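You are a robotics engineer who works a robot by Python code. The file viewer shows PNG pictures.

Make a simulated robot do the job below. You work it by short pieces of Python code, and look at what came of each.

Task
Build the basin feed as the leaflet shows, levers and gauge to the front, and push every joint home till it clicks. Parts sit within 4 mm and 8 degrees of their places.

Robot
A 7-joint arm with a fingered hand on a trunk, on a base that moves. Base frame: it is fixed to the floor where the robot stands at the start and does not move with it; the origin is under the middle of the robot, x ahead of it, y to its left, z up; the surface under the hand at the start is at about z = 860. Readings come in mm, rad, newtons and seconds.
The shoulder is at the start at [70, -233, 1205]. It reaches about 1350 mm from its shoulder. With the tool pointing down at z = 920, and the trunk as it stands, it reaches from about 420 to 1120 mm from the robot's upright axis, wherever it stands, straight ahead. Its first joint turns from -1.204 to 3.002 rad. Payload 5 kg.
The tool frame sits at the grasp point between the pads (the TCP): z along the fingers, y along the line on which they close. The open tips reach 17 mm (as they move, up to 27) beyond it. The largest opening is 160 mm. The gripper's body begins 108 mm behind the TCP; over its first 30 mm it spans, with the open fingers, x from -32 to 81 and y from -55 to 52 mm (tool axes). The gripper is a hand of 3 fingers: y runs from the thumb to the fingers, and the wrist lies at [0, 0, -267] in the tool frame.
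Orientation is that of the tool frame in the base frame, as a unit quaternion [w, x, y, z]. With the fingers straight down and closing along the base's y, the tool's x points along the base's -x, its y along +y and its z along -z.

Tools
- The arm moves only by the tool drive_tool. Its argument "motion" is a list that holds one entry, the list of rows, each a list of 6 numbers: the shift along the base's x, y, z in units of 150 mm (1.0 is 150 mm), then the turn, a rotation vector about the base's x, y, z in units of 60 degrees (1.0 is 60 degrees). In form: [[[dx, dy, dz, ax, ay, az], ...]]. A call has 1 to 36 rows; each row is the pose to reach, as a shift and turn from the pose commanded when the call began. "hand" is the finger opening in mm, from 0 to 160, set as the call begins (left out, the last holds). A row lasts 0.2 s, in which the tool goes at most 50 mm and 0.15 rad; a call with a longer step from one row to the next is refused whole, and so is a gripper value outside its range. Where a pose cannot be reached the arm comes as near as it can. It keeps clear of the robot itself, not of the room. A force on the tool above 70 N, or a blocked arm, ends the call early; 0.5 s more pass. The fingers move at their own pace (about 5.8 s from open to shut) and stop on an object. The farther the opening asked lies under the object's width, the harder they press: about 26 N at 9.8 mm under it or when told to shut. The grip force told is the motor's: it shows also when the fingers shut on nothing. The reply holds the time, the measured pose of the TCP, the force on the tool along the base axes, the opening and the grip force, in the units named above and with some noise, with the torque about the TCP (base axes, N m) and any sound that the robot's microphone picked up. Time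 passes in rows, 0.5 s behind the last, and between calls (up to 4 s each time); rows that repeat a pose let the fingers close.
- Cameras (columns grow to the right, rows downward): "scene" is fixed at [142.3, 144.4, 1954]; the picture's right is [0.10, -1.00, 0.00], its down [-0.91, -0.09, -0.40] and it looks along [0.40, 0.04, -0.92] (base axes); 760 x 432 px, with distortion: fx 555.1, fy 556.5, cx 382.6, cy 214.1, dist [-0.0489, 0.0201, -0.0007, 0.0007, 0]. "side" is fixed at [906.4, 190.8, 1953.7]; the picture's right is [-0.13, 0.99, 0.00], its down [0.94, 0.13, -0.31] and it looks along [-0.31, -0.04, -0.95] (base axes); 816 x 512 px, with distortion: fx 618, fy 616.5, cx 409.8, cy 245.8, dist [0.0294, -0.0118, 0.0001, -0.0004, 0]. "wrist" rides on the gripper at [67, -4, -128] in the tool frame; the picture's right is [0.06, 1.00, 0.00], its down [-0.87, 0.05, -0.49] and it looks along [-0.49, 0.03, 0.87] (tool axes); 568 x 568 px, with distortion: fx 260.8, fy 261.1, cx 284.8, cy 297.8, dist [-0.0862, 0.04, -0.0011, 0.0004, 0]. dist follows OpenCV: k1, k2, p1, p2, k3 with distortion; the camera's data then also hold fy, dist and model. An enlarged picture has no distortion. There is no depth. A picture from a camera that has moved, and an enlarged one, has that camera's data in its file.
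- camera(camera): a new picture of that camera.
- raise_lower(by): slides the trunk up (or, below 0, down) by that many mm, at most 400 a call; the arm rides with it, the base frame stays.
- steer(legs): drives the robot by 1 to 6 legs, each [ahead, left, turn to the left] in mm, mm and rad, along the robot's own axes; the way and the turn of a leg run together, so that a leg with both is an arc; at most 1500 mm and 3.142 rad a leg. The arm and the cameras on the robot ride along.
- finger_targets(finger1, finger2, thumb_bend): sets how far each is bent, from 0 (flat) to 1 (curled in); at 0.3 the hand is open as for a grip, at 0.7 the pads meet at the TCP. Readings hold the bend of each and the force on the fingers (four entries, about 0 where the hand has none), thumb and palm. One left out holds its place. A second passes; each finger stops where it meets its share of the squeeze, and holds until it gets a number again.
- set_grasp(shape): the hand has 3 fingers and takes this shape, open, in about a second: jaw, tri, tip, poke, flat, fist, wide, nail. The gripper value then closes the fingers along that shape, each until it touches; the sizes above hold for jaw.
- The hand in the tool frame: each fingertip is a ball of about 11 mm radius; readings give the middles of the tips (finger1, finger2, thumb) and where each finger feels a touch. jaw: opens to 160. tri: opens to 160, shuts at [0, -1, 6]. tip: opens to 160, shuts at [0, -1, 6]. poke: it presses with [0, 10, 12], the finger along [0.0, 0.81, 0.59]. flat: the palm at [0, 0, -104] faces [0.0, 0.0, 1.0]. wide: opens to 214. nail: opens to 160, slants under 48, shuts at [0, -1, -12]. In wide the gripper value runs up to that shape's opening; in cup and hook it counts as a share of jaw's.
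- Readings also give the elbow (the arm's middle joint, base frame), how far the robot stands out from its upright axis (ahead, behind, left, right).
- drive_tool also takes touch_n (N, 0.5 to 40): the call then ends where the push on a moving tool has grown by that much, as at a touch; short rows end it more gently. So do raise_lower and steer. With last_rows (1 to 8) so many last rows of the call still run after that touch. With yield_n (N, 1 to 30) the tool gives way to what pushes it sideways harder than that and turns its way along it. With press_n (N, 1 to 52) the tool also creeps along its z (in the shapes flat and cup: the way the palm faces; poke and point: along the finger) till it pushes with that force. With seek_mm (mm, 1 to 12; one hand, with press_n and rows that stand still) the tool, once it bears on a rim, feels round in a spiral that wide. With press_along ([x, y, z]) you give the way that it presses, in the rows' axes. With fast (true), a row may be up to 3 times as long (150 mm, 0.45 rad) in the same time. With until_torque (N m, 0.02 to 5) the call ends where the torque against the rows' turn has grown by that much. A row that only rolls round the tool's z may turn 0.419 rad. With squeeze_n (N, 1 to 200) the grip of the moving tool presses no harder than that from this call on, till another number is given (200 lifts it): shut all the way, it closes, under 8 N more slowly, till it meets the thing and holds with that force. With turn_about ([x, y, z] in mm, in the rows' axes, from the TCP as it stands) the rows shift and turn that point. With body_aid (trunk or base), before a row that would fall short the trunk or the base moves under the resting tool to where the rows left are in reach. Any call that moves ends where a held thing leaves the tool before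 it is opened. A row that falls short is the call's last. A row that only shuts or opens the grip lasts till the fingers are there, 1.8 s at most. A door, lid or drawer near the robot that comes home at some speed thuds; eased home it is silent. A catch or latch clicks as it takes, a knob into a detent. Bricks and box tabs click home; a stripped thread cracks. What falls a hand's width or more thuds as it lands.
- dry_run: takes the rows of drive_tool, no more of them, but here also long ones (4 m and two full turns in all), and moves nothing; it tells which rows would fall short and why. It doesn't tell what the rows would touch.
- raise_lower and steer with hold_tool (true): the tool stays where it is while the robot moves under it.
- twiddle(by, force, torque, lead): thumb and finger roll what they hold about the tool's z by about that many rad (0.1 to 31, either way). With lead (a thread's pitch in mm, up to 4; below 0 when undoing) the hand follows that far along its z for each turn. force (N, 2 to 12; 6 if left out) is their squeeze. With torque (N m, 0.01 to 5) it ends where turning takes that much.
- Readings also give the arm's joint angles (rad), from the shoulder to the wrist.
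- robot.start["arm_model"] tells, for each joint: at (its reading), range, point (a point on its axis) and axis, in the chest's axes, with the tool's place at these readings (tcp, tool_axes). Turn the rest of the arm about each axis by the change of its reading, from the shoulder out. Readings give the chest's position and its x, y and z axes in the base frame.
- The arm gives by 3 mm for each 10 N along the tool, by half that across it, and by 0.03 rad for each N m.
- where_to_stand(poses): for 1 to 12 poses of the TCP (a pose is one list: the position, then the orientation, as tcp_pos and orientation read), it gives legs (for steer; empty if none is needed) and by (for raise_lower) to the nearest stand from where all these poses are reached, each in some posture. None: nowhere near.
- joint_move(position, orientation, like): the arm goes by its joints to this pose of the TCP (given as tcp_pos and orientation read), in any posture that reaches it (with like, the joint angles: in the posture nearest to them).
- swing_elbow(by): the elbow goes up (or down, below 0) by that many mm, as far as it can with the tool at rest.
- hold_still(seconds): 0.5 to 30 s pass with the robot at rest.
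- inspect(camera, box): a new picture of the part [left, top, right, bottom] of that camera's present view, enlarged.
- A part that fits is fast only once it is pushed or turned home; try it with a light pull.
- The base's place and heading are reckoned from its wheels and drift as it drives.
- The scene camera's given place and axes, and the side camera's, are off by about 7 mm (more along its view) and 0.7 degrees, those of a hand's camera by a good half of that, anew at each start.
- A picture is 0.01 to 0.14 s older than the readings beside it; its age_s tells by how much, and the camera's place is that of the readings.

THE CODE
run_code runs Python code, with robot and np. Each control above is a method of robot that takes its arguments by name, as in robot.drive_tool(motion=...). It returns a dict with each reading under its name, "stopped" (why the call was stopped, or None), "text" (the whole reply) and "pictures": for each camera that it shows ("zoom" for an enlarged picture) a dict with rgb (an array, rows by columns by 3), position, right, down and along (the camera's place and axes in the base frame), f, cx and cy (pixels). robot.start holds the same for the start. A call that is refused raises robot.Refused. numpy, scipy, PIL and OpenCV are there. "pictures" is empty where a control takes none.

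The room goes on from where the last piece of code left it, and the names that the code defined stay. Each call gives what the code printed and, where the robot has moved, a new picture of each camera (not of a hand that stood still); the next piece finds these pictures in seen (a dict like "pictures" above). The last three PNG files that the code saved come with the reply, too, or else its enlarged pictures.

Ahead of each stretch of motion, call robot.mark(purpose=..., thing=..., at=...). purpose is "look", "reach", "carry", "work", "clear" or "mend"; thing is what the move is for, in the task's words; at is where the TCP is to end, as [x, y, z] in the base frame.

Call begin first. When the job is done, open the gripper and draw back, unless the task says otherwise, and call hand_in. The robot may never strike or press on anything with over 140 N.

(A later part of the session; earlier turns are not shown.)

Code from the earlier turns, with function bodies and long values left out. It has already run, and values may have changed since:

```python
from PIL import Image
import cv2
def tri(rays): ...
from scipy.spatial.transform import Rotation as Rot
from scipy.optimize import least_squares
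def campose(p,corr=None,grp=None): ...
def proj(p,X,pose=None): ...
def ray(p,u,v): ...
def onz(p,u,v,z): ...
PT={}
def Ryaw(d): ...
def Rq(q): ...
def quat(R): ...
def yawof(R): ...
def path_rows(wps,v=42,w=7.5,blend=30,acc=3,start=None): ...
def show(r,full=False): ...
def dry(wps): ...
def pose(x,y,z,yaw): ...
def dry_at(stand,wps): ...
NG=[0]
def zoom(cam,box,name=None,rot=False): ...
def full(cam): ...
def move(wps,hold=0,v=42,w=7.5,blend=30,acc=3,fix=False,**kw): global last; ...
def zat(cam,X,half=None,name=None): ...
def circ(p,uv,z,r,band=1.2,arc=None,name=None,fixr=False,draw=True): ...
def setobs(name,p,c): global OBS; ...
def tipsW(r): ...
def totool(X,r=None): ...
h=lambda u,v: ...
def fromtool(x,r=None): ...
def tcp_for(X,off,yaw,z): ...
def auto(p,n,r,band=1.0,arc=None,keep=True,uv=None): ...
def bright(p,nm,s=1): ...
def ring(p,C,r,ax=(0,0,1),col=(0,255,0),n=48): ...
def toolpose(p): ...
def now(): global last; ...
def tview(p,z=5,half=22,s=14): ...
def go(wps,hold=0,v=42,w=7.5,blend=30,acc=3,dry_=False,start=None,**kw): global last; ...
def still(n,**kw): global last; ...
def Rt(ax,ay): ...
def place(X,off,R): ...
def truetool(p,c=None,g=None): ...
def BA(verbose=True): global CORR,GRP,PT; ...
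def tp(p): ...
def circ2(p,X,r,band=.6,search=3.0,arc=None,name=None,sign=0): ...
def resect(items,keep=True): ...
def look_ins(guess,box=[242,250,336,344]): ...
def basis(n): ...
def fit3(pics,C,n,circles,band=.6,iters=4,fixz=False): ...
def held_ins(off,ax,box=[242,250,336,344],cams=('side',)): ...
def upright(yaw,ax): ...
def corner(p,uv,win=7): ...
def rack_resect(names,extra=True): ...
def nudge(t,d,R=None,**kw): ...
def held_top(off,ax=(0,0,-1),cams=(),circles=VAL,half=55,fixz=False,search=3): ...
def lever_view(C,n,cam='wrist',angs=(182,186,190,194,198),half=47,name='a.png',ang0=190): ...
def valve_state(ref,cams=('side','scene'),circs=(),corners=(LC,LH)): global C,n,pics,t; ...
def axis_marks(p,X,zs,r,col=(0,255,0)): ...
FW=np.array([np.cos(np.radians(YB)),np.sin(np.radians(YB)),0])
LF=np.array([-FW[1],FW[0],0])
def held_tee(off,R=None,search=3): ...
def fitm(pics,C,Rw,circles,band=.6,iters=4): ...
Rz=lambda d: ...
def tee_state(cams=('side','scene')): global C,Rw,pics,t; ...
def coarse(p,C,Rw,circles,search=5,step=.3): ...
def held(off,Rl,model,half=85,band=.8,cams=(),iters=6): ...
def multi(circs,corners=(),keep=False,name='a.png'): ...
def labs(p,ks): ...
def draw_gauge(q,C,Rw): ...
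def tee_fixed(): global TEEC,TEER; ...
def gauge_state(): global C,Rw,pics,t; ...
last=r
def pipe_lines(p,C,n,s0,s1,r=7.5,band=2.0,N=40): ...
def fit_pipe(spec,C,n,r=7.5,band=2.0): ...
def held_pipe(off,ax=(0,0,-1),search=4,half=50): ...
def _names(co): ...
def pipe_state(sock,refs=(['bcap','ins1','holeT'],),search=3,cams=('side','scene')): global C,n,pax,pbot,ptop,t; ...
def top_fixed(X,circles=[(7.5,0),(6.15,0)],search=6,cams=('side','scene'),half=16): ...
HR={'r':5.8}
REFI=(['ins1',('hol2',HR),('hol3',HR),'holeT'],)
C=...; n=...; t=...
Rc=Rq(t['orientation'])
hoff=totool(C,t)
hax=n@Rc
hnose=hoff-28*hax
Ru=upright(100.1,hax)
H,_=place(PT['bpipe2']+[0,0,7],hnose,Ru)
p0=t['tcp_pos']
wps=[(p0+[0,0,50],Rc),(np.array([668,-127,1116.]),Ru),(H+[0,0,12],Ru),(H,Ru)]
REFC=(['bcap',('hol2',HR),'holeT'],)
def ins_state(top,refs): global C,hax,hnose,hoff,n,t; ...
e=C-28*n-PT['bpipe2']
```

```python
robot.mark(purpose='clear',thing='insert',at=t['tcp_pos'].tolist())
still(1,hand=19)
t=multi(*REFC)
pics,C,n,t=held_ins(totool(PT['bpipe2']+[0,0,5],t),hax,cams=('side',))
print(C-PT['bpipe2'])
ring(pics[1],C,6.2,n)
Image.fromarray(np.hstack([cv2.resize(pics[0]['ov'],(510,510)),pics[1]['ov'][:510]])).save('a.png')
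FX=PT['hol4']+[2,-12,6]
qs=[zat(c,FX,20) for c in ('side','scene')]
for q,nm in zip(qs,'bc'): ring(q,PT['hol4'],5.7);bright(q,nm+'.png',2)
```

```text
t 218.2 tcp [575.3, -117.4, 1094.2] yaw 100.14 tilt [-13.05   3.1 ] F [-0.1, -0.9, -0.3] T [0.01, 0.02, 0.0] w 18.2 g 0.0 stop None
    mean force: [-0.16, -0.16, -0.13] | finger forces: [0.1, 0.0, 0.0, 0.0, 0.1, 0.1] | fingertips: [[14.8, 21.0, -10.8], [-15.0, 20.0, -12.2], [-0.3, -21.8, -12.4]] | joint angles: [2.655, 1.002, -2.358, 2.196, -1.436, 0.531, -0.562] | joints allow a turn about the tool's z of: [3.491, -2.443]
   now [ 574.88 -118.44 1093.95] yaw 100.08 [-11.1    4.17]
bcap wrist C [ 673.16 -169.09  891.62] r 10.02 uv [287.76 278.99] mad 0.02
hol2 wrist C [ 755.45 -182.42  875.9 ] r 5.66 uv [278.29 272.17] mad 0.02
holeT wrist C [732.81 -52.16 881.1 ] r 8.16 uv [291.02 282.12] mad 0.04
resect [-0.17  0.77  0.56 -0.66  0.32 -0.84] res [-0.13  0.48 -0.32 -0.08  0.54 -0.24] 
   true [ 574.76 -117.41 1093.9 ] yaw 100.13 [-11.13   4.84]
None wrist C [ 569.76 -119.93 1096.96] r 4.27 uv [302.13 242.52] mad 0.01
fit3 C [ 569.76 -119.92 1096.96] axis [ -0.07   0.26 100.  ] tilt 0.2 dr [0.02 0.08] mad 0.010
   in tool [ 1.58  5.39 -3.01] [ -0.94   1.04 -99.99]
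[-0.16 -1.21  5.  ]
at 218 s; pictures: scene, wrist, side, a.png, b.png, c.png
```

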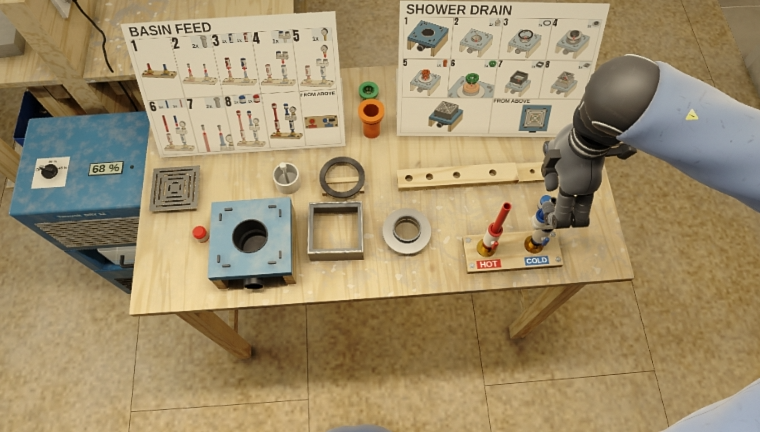

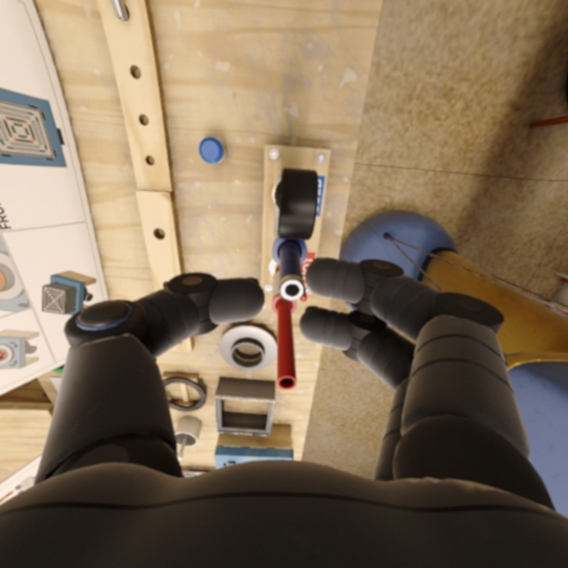

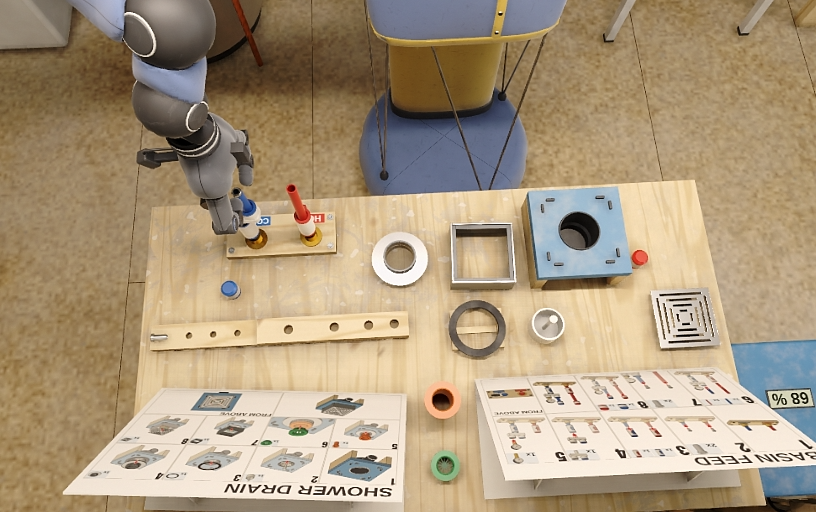

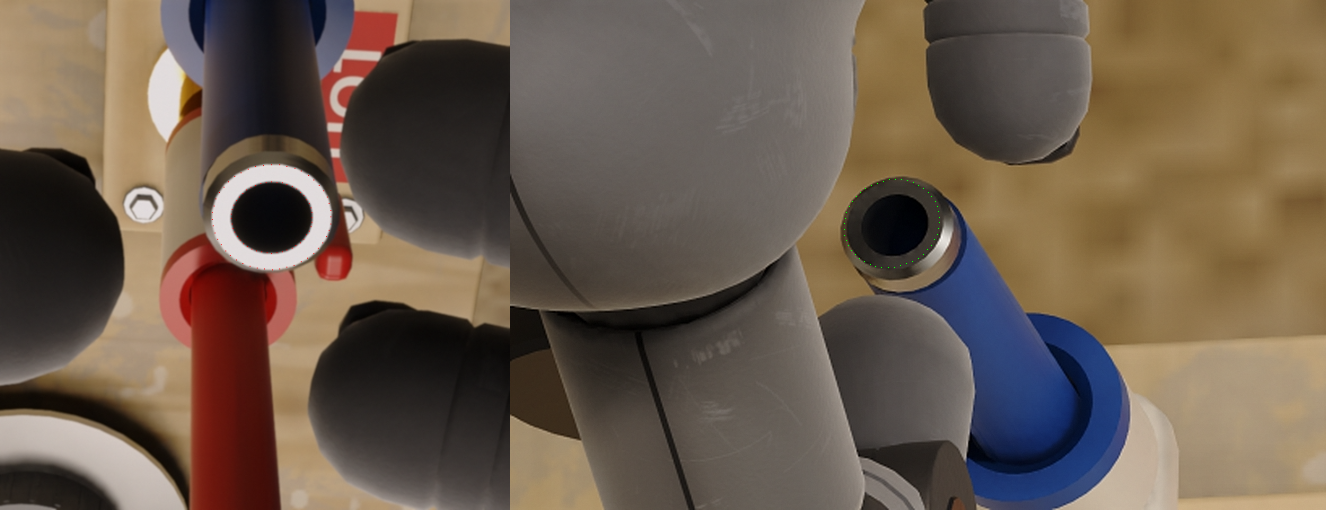

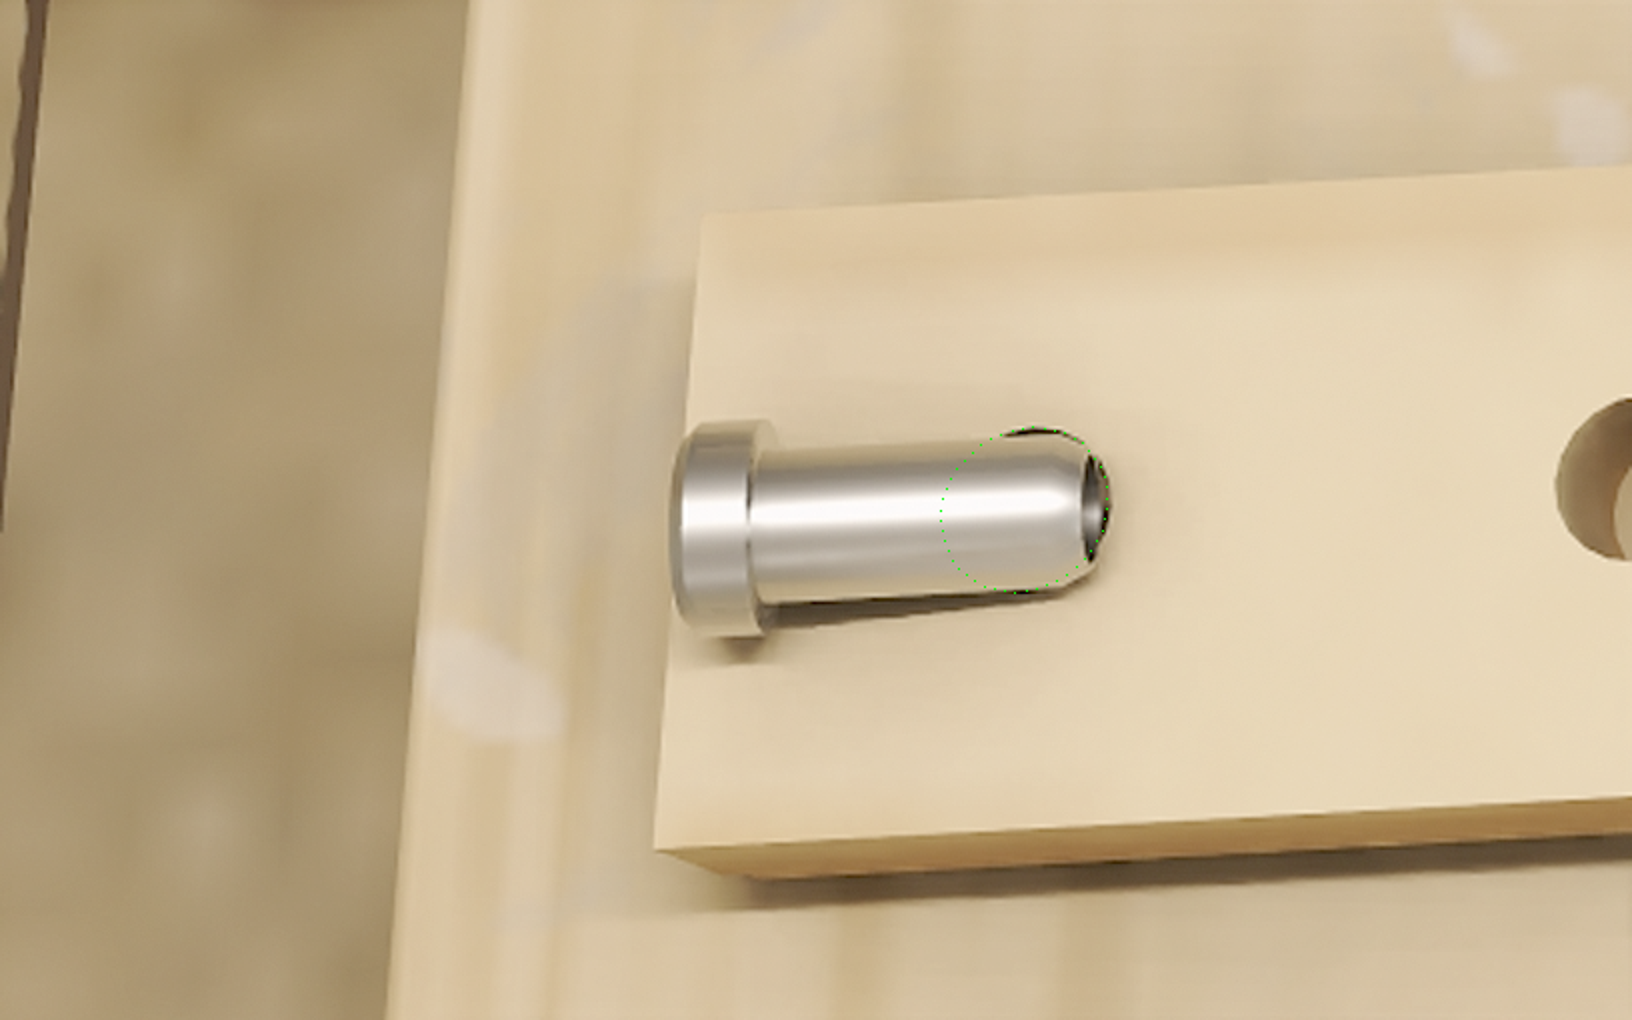

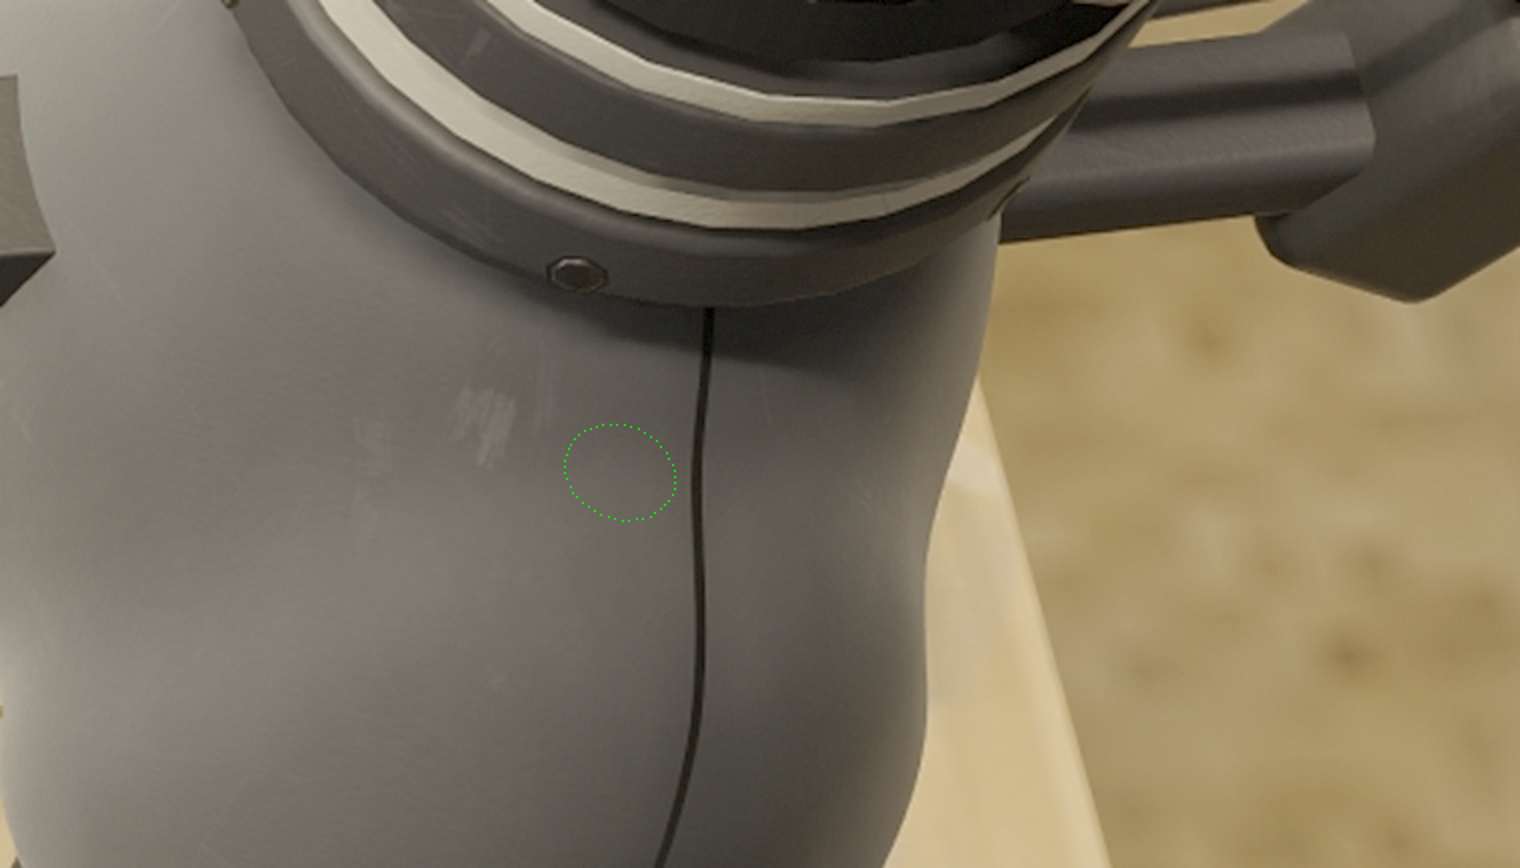

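```python
am=robot.start['arm_model']
A_AT=np.array(am['at']);A_RG=np.array(am['range']);A_PT=np.array(am['point']);A_AX=np.array(am['axis']);A_AX/=np.linalg.norm(A_AX,axis=1)[:,None]
A_TR=np.array(am['tool_axes']).T
CH_P=np.array(last['chest position'] if 'chest position' in last else [-44.8,171.9,1203.1]);CH_R=np.array([[0.9843,0.1762,-0.0029],[-0.1762,0.9843,0.005],[0.0037,-0.0045,1.0]]).T
def arm_fk(qq,dz=0.,chp=None,chr=None):
    Rm=(CH_R if chr is None else chr).copy();pm=(CH_P if chp is None else chp)+[0,0,dz];pts=[]
    for i in range(7):
        pts.append(Rm@A_PT[i]+pm)
        Ri=Rot.from_rotvec(A_AX[i]*(qq[i]-A_AT[i])).as_matrix()
        pm=pm+Rm@(A_PT[i]-Ri@A_PT[i]);Rm=Rm@Ri
    return Rm@np.array(am['tcp'])+pm,Rm@A_TR,np.array(pts)
def arm_ik(P,Rt_,q0,dz=0.,wq=3.,**k):
    def f(qq):
        p_,R_,_=arm_fk(qq,dz,**k);return np.r_[p_-P,Rot.from_matrix(R_@Rt_.T).as_rotvec()*400,(qq-q0)*wq]
    s=least_squares(f,np.clip(q0,A_RG[:,0]+.031,A_RG[:,1]-.031),bounds=(A_RG[:,0]+.03,A_RG[:,1]-.03))
    return s.x,np.linalg.norm(s.fun[:3]),np.degrees(np.linalg.norm(s.fun[3:6])/400)
qnow=np.array([2.655,1.002,-2.358,2.196,-1.436,0.531,-0.562]);print(arm_fk(qnow))
WW=-FW;UP=np.array([0,0,1.])
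def R_end(phi,roll,case=1,az=0):
    s_=Rz(az)@LF;w_=Rz(az)@WW;ph=np.radians(phi);ro=np.radians(roll)
    z_=s_*np.sin(ph)-UP*np.cos(ph);u_=s_*np.cos(ph)+UP*np.sin(ph)
    y_=(w_ if case==1 else -w_)*np.cos(ro)+u_*np.sin(ro)
    return np.stack([np.cross(y_,z_),y_,z_],1)
print(FW,LF)
XC=np.r_[(PT['hol4']-18*LF)[:2],886]
for case in (1,2):
  for phi in (60,72,82):
    for dz in (0,-150,-300):
        qq=qnow.copy()
        for a in np.linspace(0,1,5):
            if case==2 and a==0: qq[6]+=np.pi
            qq,e1,e2=arm_ik(XC,R_end(phi*a,28*a,case),qq,dz)
        print(case,phi,dz,qq.round(2),'err %.1f %.1f'%(e1,e2),'elbow',arm_fk(qq,dz)[2][3].round(),'wr',arm_fk(qq,dz)[2][4].round())
```

```text
(array([ 569.76, -118.06, 1096.62]), array([[ 0.17, -0.98, -0.01],
       [-0.98, -0.17,  0.  ],
       [-0.  ,  0.01, -1.  ]]), array([[  44.43,   41.18, 1203.09],
       [  59.92,  -45.44, 1202.75],
       [ 126.72, -178.1 , 1282.41],
       [ 313.5 , -467.39, 1475.71],
       [ 528.46, -101.13, 1444.96],
       [ 571.99, -118.85, 1363.33],
       [ 571.52, -118.7 , 1308.33]]))
[0.98 0.17 0.  ] [-0.17  0.98  0.  ]
1 60 0 [ 1.89  1.16 -2.32  1.2  -1.    1.32 -0.88] err 0.0 0.0 elbow [ 391. -498. 1254.] wr [ 791. -488. 1109.]
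1 60 -150 [ 2.17  1.11 -2.45  1.19 -1.31  1.4  -1.03] err 0.0 0.0 elbow [ 384. -488. 1180.] wr [ 803. -478. 1108.]
1 60 -300 [ 2.42  1.06 -2.54  1.21 -1.44  1.46 -1.  ] err 14.5 2.5 elbow [ 358. -481. 1099.] wr [ 783. -462. 1100.]
1 72 0 [ 1.74  1.14 -2.25  1.1  -0.96  1.54 -0.91] err 0.0 0.0 elbow [ 405. -490. 1222.] wr [ 797. -508. 1057.]
1 72 -150 [ 2.09  1.1  -2.48  1.14 -1.21  1.64 -1.03] err 0.0 0.0 elbow [ 395. -485. 1162.] wr [ 807. -498. 1056.]
1 72 -300 [ 2.38  1.15 -2.54  1.23 -1.    1.62 -0.61] err 9.5 1.6 elbow [ 340. -507. 1061.] wr [ 765. -502. 1041.]
1 82 0 [ 1.62  1.11 -2.18  1.02 -0.95  1.73 -0.95] err 0.0 0.0 elbow [ 418. -479. 1192.] wr [ 803. -516. 1012.]
1 82 -150 [ 1.99  1.11 -2.45  1.11 -1.16  1.81 -1.04] err 0.0 0.0 elbow [ 403. -483. 1137.] wr [ 809. -508. 1011.]
1 82 -300 [ 2.29  1.11 -2.54  1.15 -1.12  1.83 -0.81] err 0.0 0.0 elbow [ 366. -494. 1053.] wr [ 789. -510. 1007.]
2 60 0 [ 1.96  1.16 -2.45  1.24 -0.8   1.34  1.44] err 0.0 0.0 elbow [ 385. -500. 1269.] wr [ 777. -491. 1104.]
2 60 -150 [ 2.23  1.12 -2.54  1.23 -1.15  1.41  1.27] err 0.0 0.0 elbow [ 373. -493. 1189.] wr [ 790. -480. 1106.]
2 60 -300 [ 2.42  1.06 -2.54  1.21 -1.44  1.46  1.16] err 14.5 2.5 elbow [ 358. -481. 1099.] wr [ 783. -462. 1100.]
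2 72 0 [ 1.77  1.18 -2.29  1.15 -0.72  1.53  1.48] err 0.0 0.0 elbow [ 388. -502. 1224.] wr [ 778. -515. 1052.]
2 72 -150 [ 2.11  1.15 -2.46  1.19 -1.04  1.59  1.32] err 0.0 0.0 elbow [ 376. -500. 1155.] wr [ 790. -505. 1055.]
2 72 -300 [ 2.38  1.15 -2.54  1.23 -1.    1.62  1.55] err 9.5 1.6 elbow [ 340. -507. 1061.] wr [ 765. -502. 1041.]
2 82 0 [ 1.58  1.17 -2.1   1.07 -0.75  1.68  1.44] err 0.0 0.0 elbow [ 396. -496. 1184.] wr [ 783. -525. 1009.]
2 82 -150 [ 1.96  1.16 -2.33  1.14 -1.04  1.73  1.3 ] err 0.0 0.0 elbow [ 384. -501. 1121.] wr [ 795. -518. 1011.]
2 82 -300 [ 2.29  1.11 -2.54  1.15 -1.12  1.83  1.36] err 0.0 0.0 elbow [ 366. -494. 1053.] wr [ 789. -511. 1007.]
at 218 s; pictures: none, as the robot has not moved
```

```python
def draw_ins(q,Cf,na,col=(0,255,0)):
    for rr,dd in ((6.2,0),(7,.8),(7,5),(5.15,5),(5.15,25),(4.0,28)): ring(q,Cf-na*dd,rr,na,col=col)
qs=zat('side',FX,20)
best=None
na0=-LF*np.cos(np.radians(8))+UP*np.sin(np.radians(8))
Cf0=np.r_[(PT['hol4']-20.5*LF)[:2],875.9+7*np.cos(np.radians(8))+5*np.sin(np.radians(8))]
draw_ins(qs,Cf0,na0);bright(qs,'a.png',2)
for uv in ((703,215),(655,850)):
    X_=onz(qs,*h(*uv),875.9);print('rack corner',(X_-PT['hol4'])@FW,(X_-PT['hol4'])@LF)
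for uv in ((468,5),(390,1010)):
    X_=onz(qs,*h(*uv),858);print('table edge',(X_-PT['hol4'])@FW,(X_-PT['hol4'])@LF)
qw=zat('wrist',FX,48);draw_ins(qw,Cf0,na0);bright(qw,'b.png',2)
zoom('side',[0,200,300,512],'c.png');
```

```text
rack corner -21.813150119265543 -23.653706314048225
rack corner 22.181176021168234 -23.629945457311297
table edge -41.69070100519808 -48.73256533411594
table edge 29.180657374849158 -48.48217062083884
at 218 s; pictures: a.png, b.png, c.png
```

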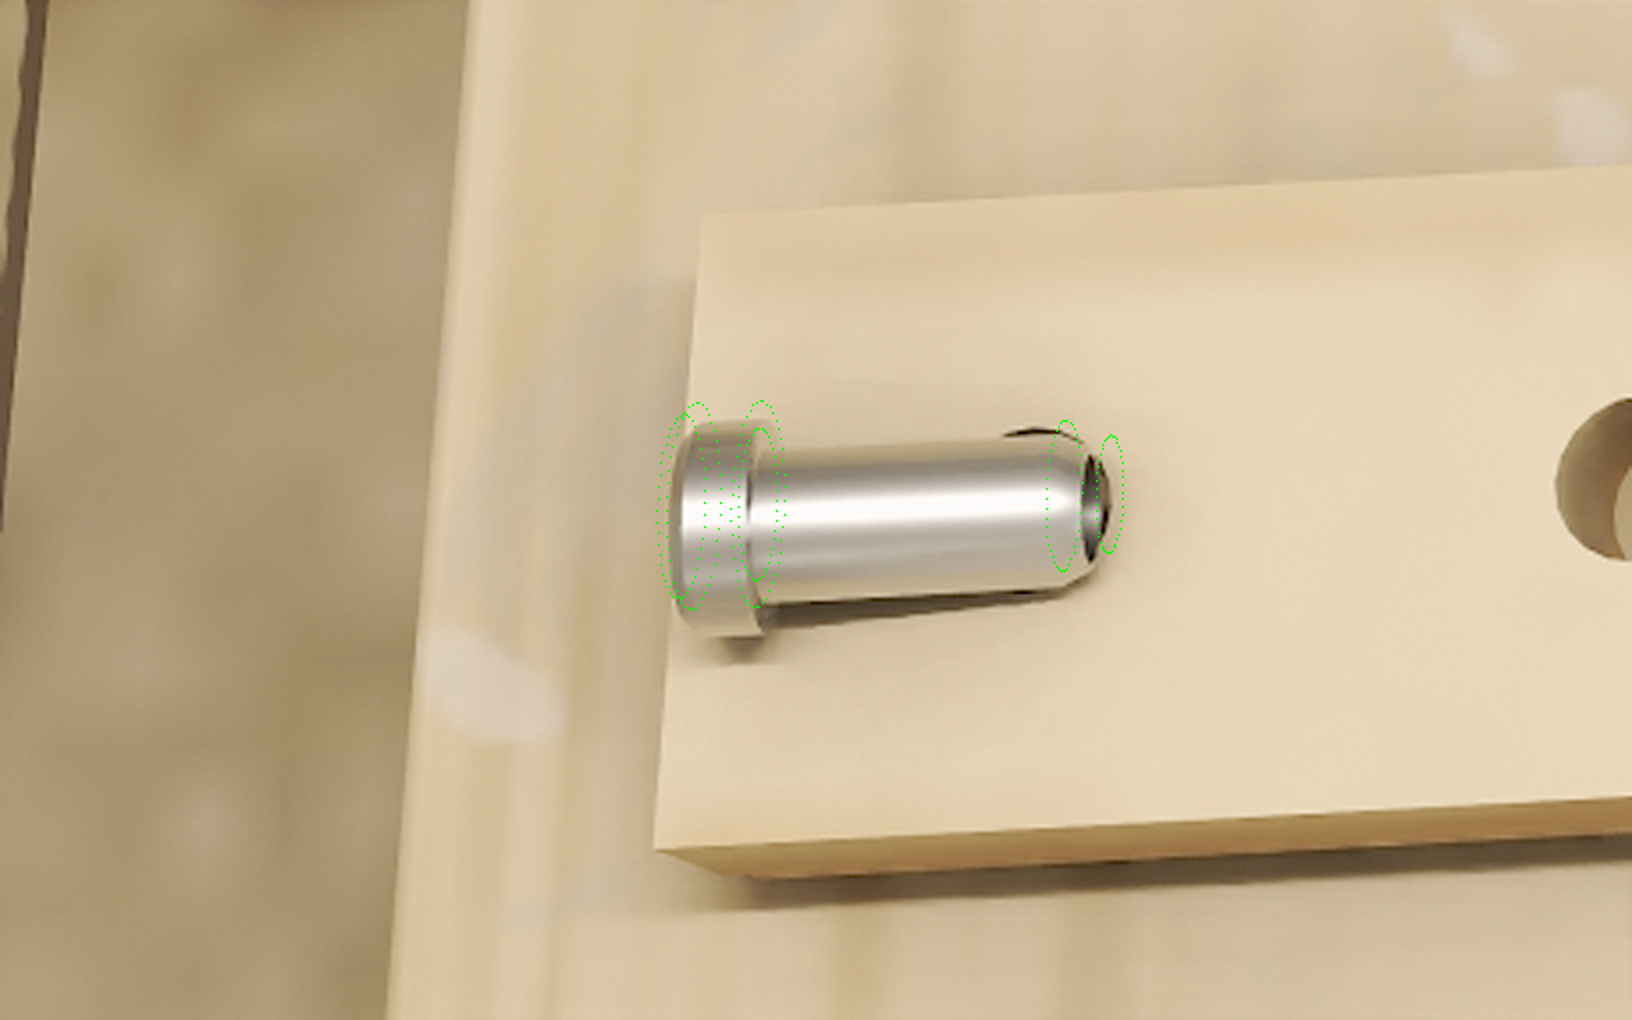

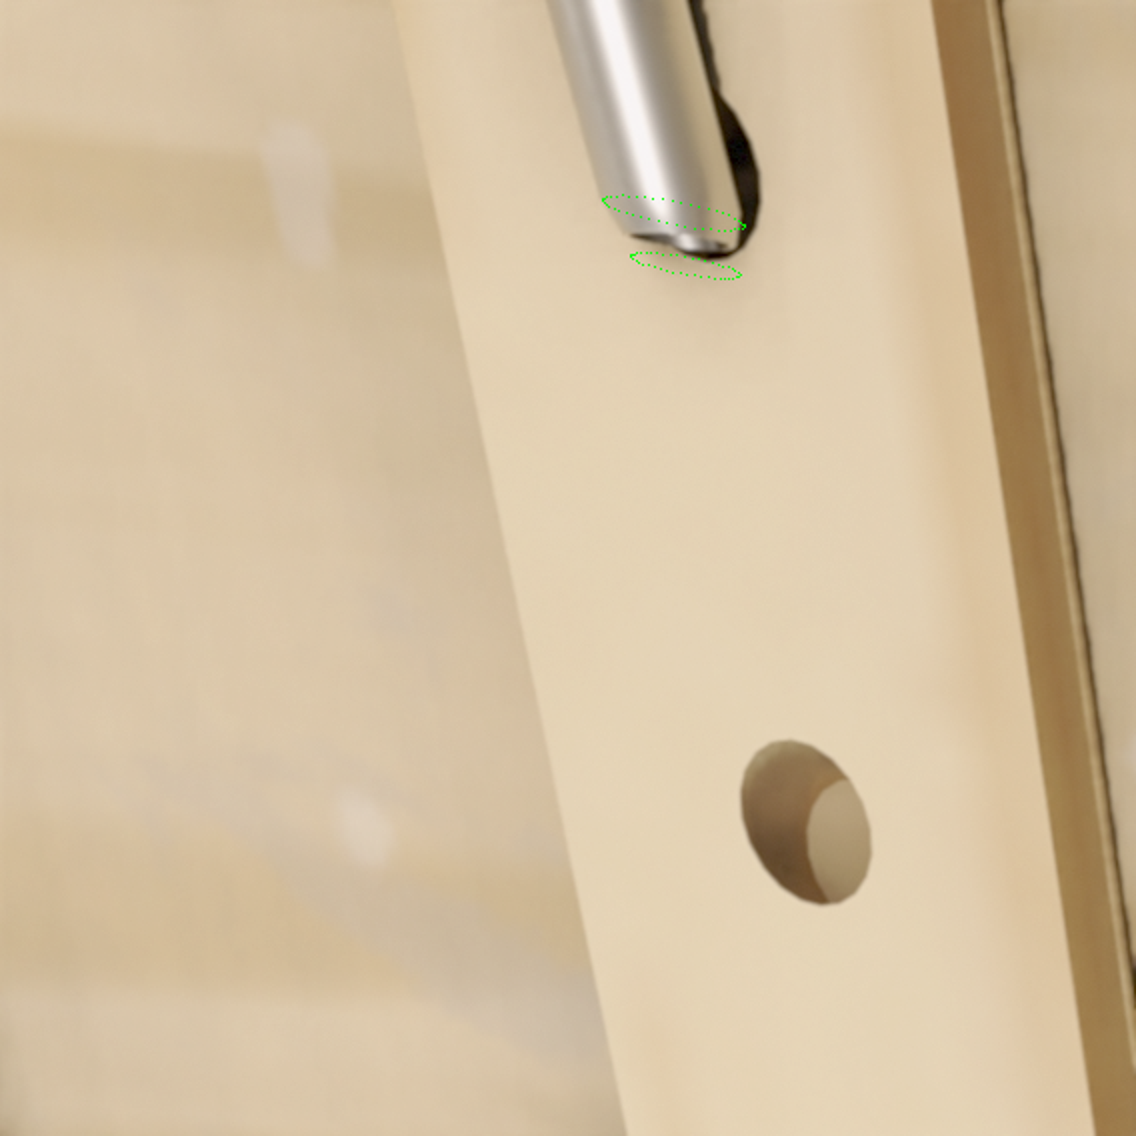

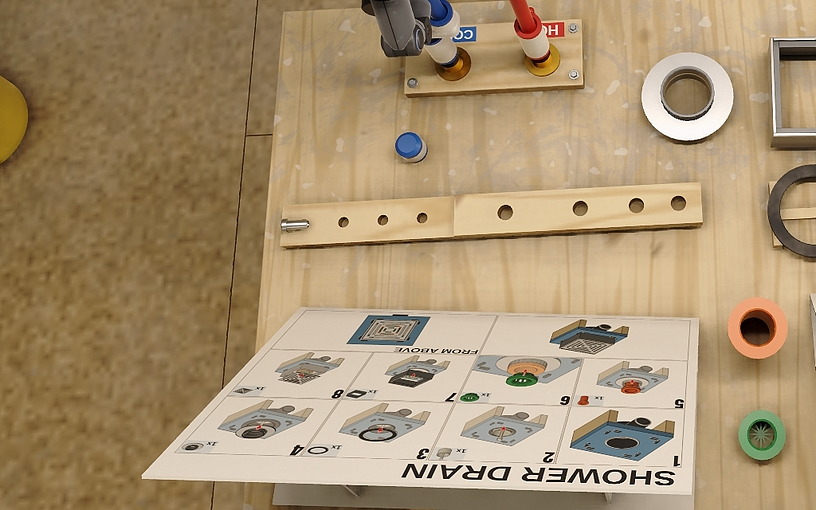

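```python
Cf0=np.r_[(PT['hol4']+1.3*FW-19.8*LF)[:2],883.8]
T_t=np.array([0,-14.6,4.4]);F_t=np.array([15,14.2,5.7])
def pinch_R(phi,dip,T_t,F_t,az=0.):
    a_t=(F_t-T_t)/np.linalg.norm(F_t-T_t);z_t=np.array([0,0,1.]);z_t=z_t-a_t*(z_t@a_t);z_t/=np.linalg.norm(z_t)
    s_=Rz(az)@LF;w_=Rz(az)@FW
    a_w=-w_*np.cos(np.radians(dip))-UP*np.sin(np.radians(dip))
    z_w=s_*np.sin(np.radians(phi))-UP*np.cos(np.radians(phi));z_w=z_w-a_w*(z_w@a_w);z_w/=np.linalg.norm(z_w)
    return np.stack([a_w,z_w,np.cross(a_w,z_w)],1)@np.stack([a_t,z_t,np.cross(a_t,z_t)],1).T
RE=pinch_R(78,5,T_t,F_t)
O_t=T_t+(F_t-T_t)*17.25/33
Ow=Cf0-3.3*na0+[0,0,3.7]
GE,_=place(Ow,O_t,RE)
print(RE,GE,'T',GE+RE@T_t,'F1',GE+RE@F_t,'F2',GE+RE@[-15,11,6],'cam',GE+RE@[67.6,-4.4,-133.8],(GE+RE@[81,-18,-120]-PT['hol4'])@LF)
t=now();p0=t['tcp_pos'];Rc=Rq(t['orientation'])
HE=GE+[0,0,24]
Rmid=(Rot.from_rotvec(Rot.from_matrix(RE@Rc.T).as_rotvec()*.2)*Rot.from_matrix(Rc)).as_matrix()
wps=[(p0+[0,0,45],Rc),(np.array([680,-175,1125.]),Rmid),(HE+[0,0,35],RE),(HE,RE)]
go(wps,v=19,w=5,blend=35,dry_=True,start=t)
qq=qnow.copy()
for P_,R_ in wps:
    qq,e1,e2=arm_ik(P_,R_,qq);pts=arm_fk(qq)[2];print(qq.round(2),e1.round(1),pts[3].round(),pts[4].round())
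```

```text
[[-0.34 -0.92 -0.19]
 [-0.27 -0.1   0.96]
 [-0.9   0.38 -0.21]] [ 778.27 -282.56  895.  ] T [ 790.85 -276.86  888.52] F1 [ 758.97 -282.51  885.69] F2 [ 772.16 -273.93  911.43] cam [ 784.8  -428.36  860.49] -154.68986556915374
   now [ 574.88 -118.44 1093.95] yaw 100.08 [-11.1    4.17]
25 every row is in reach
fingertips at the last pose, as now bent (base frame): [[755.0, -299.0, 915.0], [766.0, -292.0, 942.0], [800.0, -292.0, 912.0]]
[ 2.74  0.95 -2.41  2.15 -1.44  0.61 -0.61] 0.0 [ 297. -453. 1510.] [ 530.  -97. 1484.]
[ 2.63  1.   -2.49  1.79 -1.39  0.75 -0.88] 0.0 [ 323. -467. 1467.] [ 669. -219. 1464.]
[ 1.85  1.12 -2.35  1.09 -0.95  1.7  -0.98] 0.1 [ 409. -485. 1248.] [ 806. -511. 1097.]
[ 1.76  1.11 -2.31  1.06 -0.93  1.7  -1.  ] 0.0 [ 417. -480. 1229.] [ 808. -511. 1062.]
at 218 s; pictures: scene, wrist, side
```

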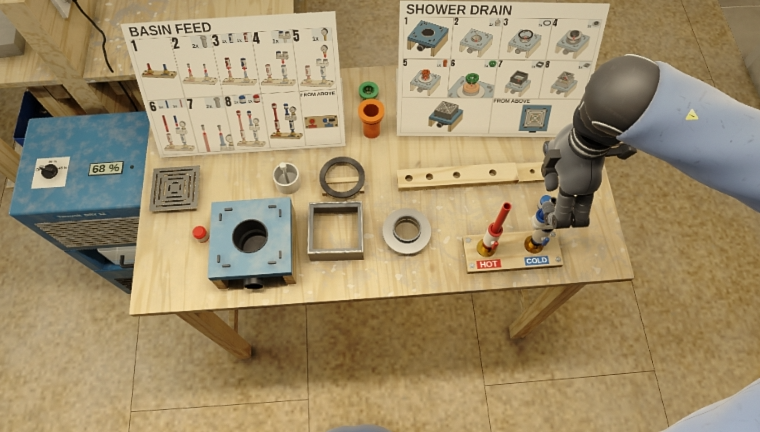

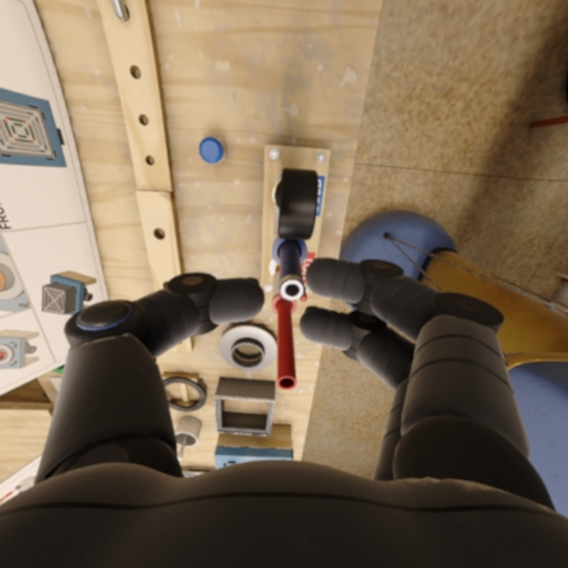

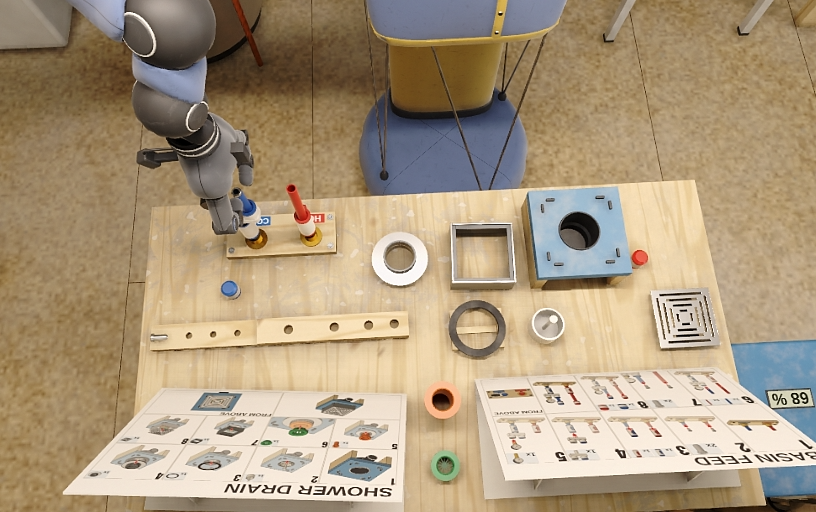

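```python
robot.mark(purpose='mend',thing='fallen insert',at=GE.tolist())
r=robot.set_grasp(shape='jaw');last=r;NG[0]+=1;show(r);t=now()
wps=[(p0+[0,0,50],Rc),(np.array([680,-175,1136.]),Rmid),(HE+[0,0,35],RE),(HE,RE)]
go(wps,v=19,w=5,blend=35,start=t,hand=16,hold=1)
t=now()
ps=[zoom('wrist',[175,140,395,360]),zat('side',Ow+[0,0,8],30),zat('scene',Ow+[0,0,8],24)]
for q,nm in zip(ps,'abc'):
    ring(q,Cf0,6.4,na0);ring(q,PT['hol4'],5.7,col=(0,255,255))
    for ft in last['fingertips']: ring(q,fromtool(ft,t),.5,col=(255,0,0))
    bright(q,nm+'.png',2)
```

```text
t 219.1 tcp [575.3, -117.4, 1094.2] yaw 100.14 tilt [-13.05   3.1 ] F [0.3, -0.4, -0.8] T [0.0, 0.0, -0.01] w 159.5 g 0.0 stop None
    finger forces: [0.0, 0.0, 0.0, 0.1, 0.0, 0.0] | fingertips: [[15.4, 88.6, 7.2], [-14.7, 89.5, 7.0], [-0.2, -89.5, 5.9]] | joint angles: [2.655, 1.004, -2.358, 2.196, -1.436, 0.531, -0.562]
   now [ 574.88 -118.53 1093.86] yaw 100.07 [-11.19   4.25]
27 rows; aim [ 778.27 -282.56  919.  ]
t 224.8 tcp [778.5, -281.9, 918.6] yaw 78.19 tilt [-185.73  960.44] F [-0.4, 0.0, -0.4] T [0.03, -0.02, 0.02] w 16.6 g 0.0 stop None
    finger forces: [0.0, 0.1, 0.0, 0.1, 0.0, 0.1] | fingertips: [[15.1, 18.1, 5.7], [-15.4, 17.9, 6.1], [0.9, -19.5, 3.5]] | joint angles: [1.772, 1.124, -2.295, 1.08, -0.969, 1.679, -1.03] | joints allow a turn about the tool's z of: [4.363, -4.363]
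   now [ 778.06 -280.72  917.77] yaw 78.30 [-186.87  960.16]
   err [-0.21  1.84 -1.22] [ 2.47 -2.5  -4.86]
   now [ 778.06 -280.72  917.77] yaw 78.30 [-186.87  960.16]
at 225 s; pictures: scene, wrist, side, a.png, b.png, c.png
```

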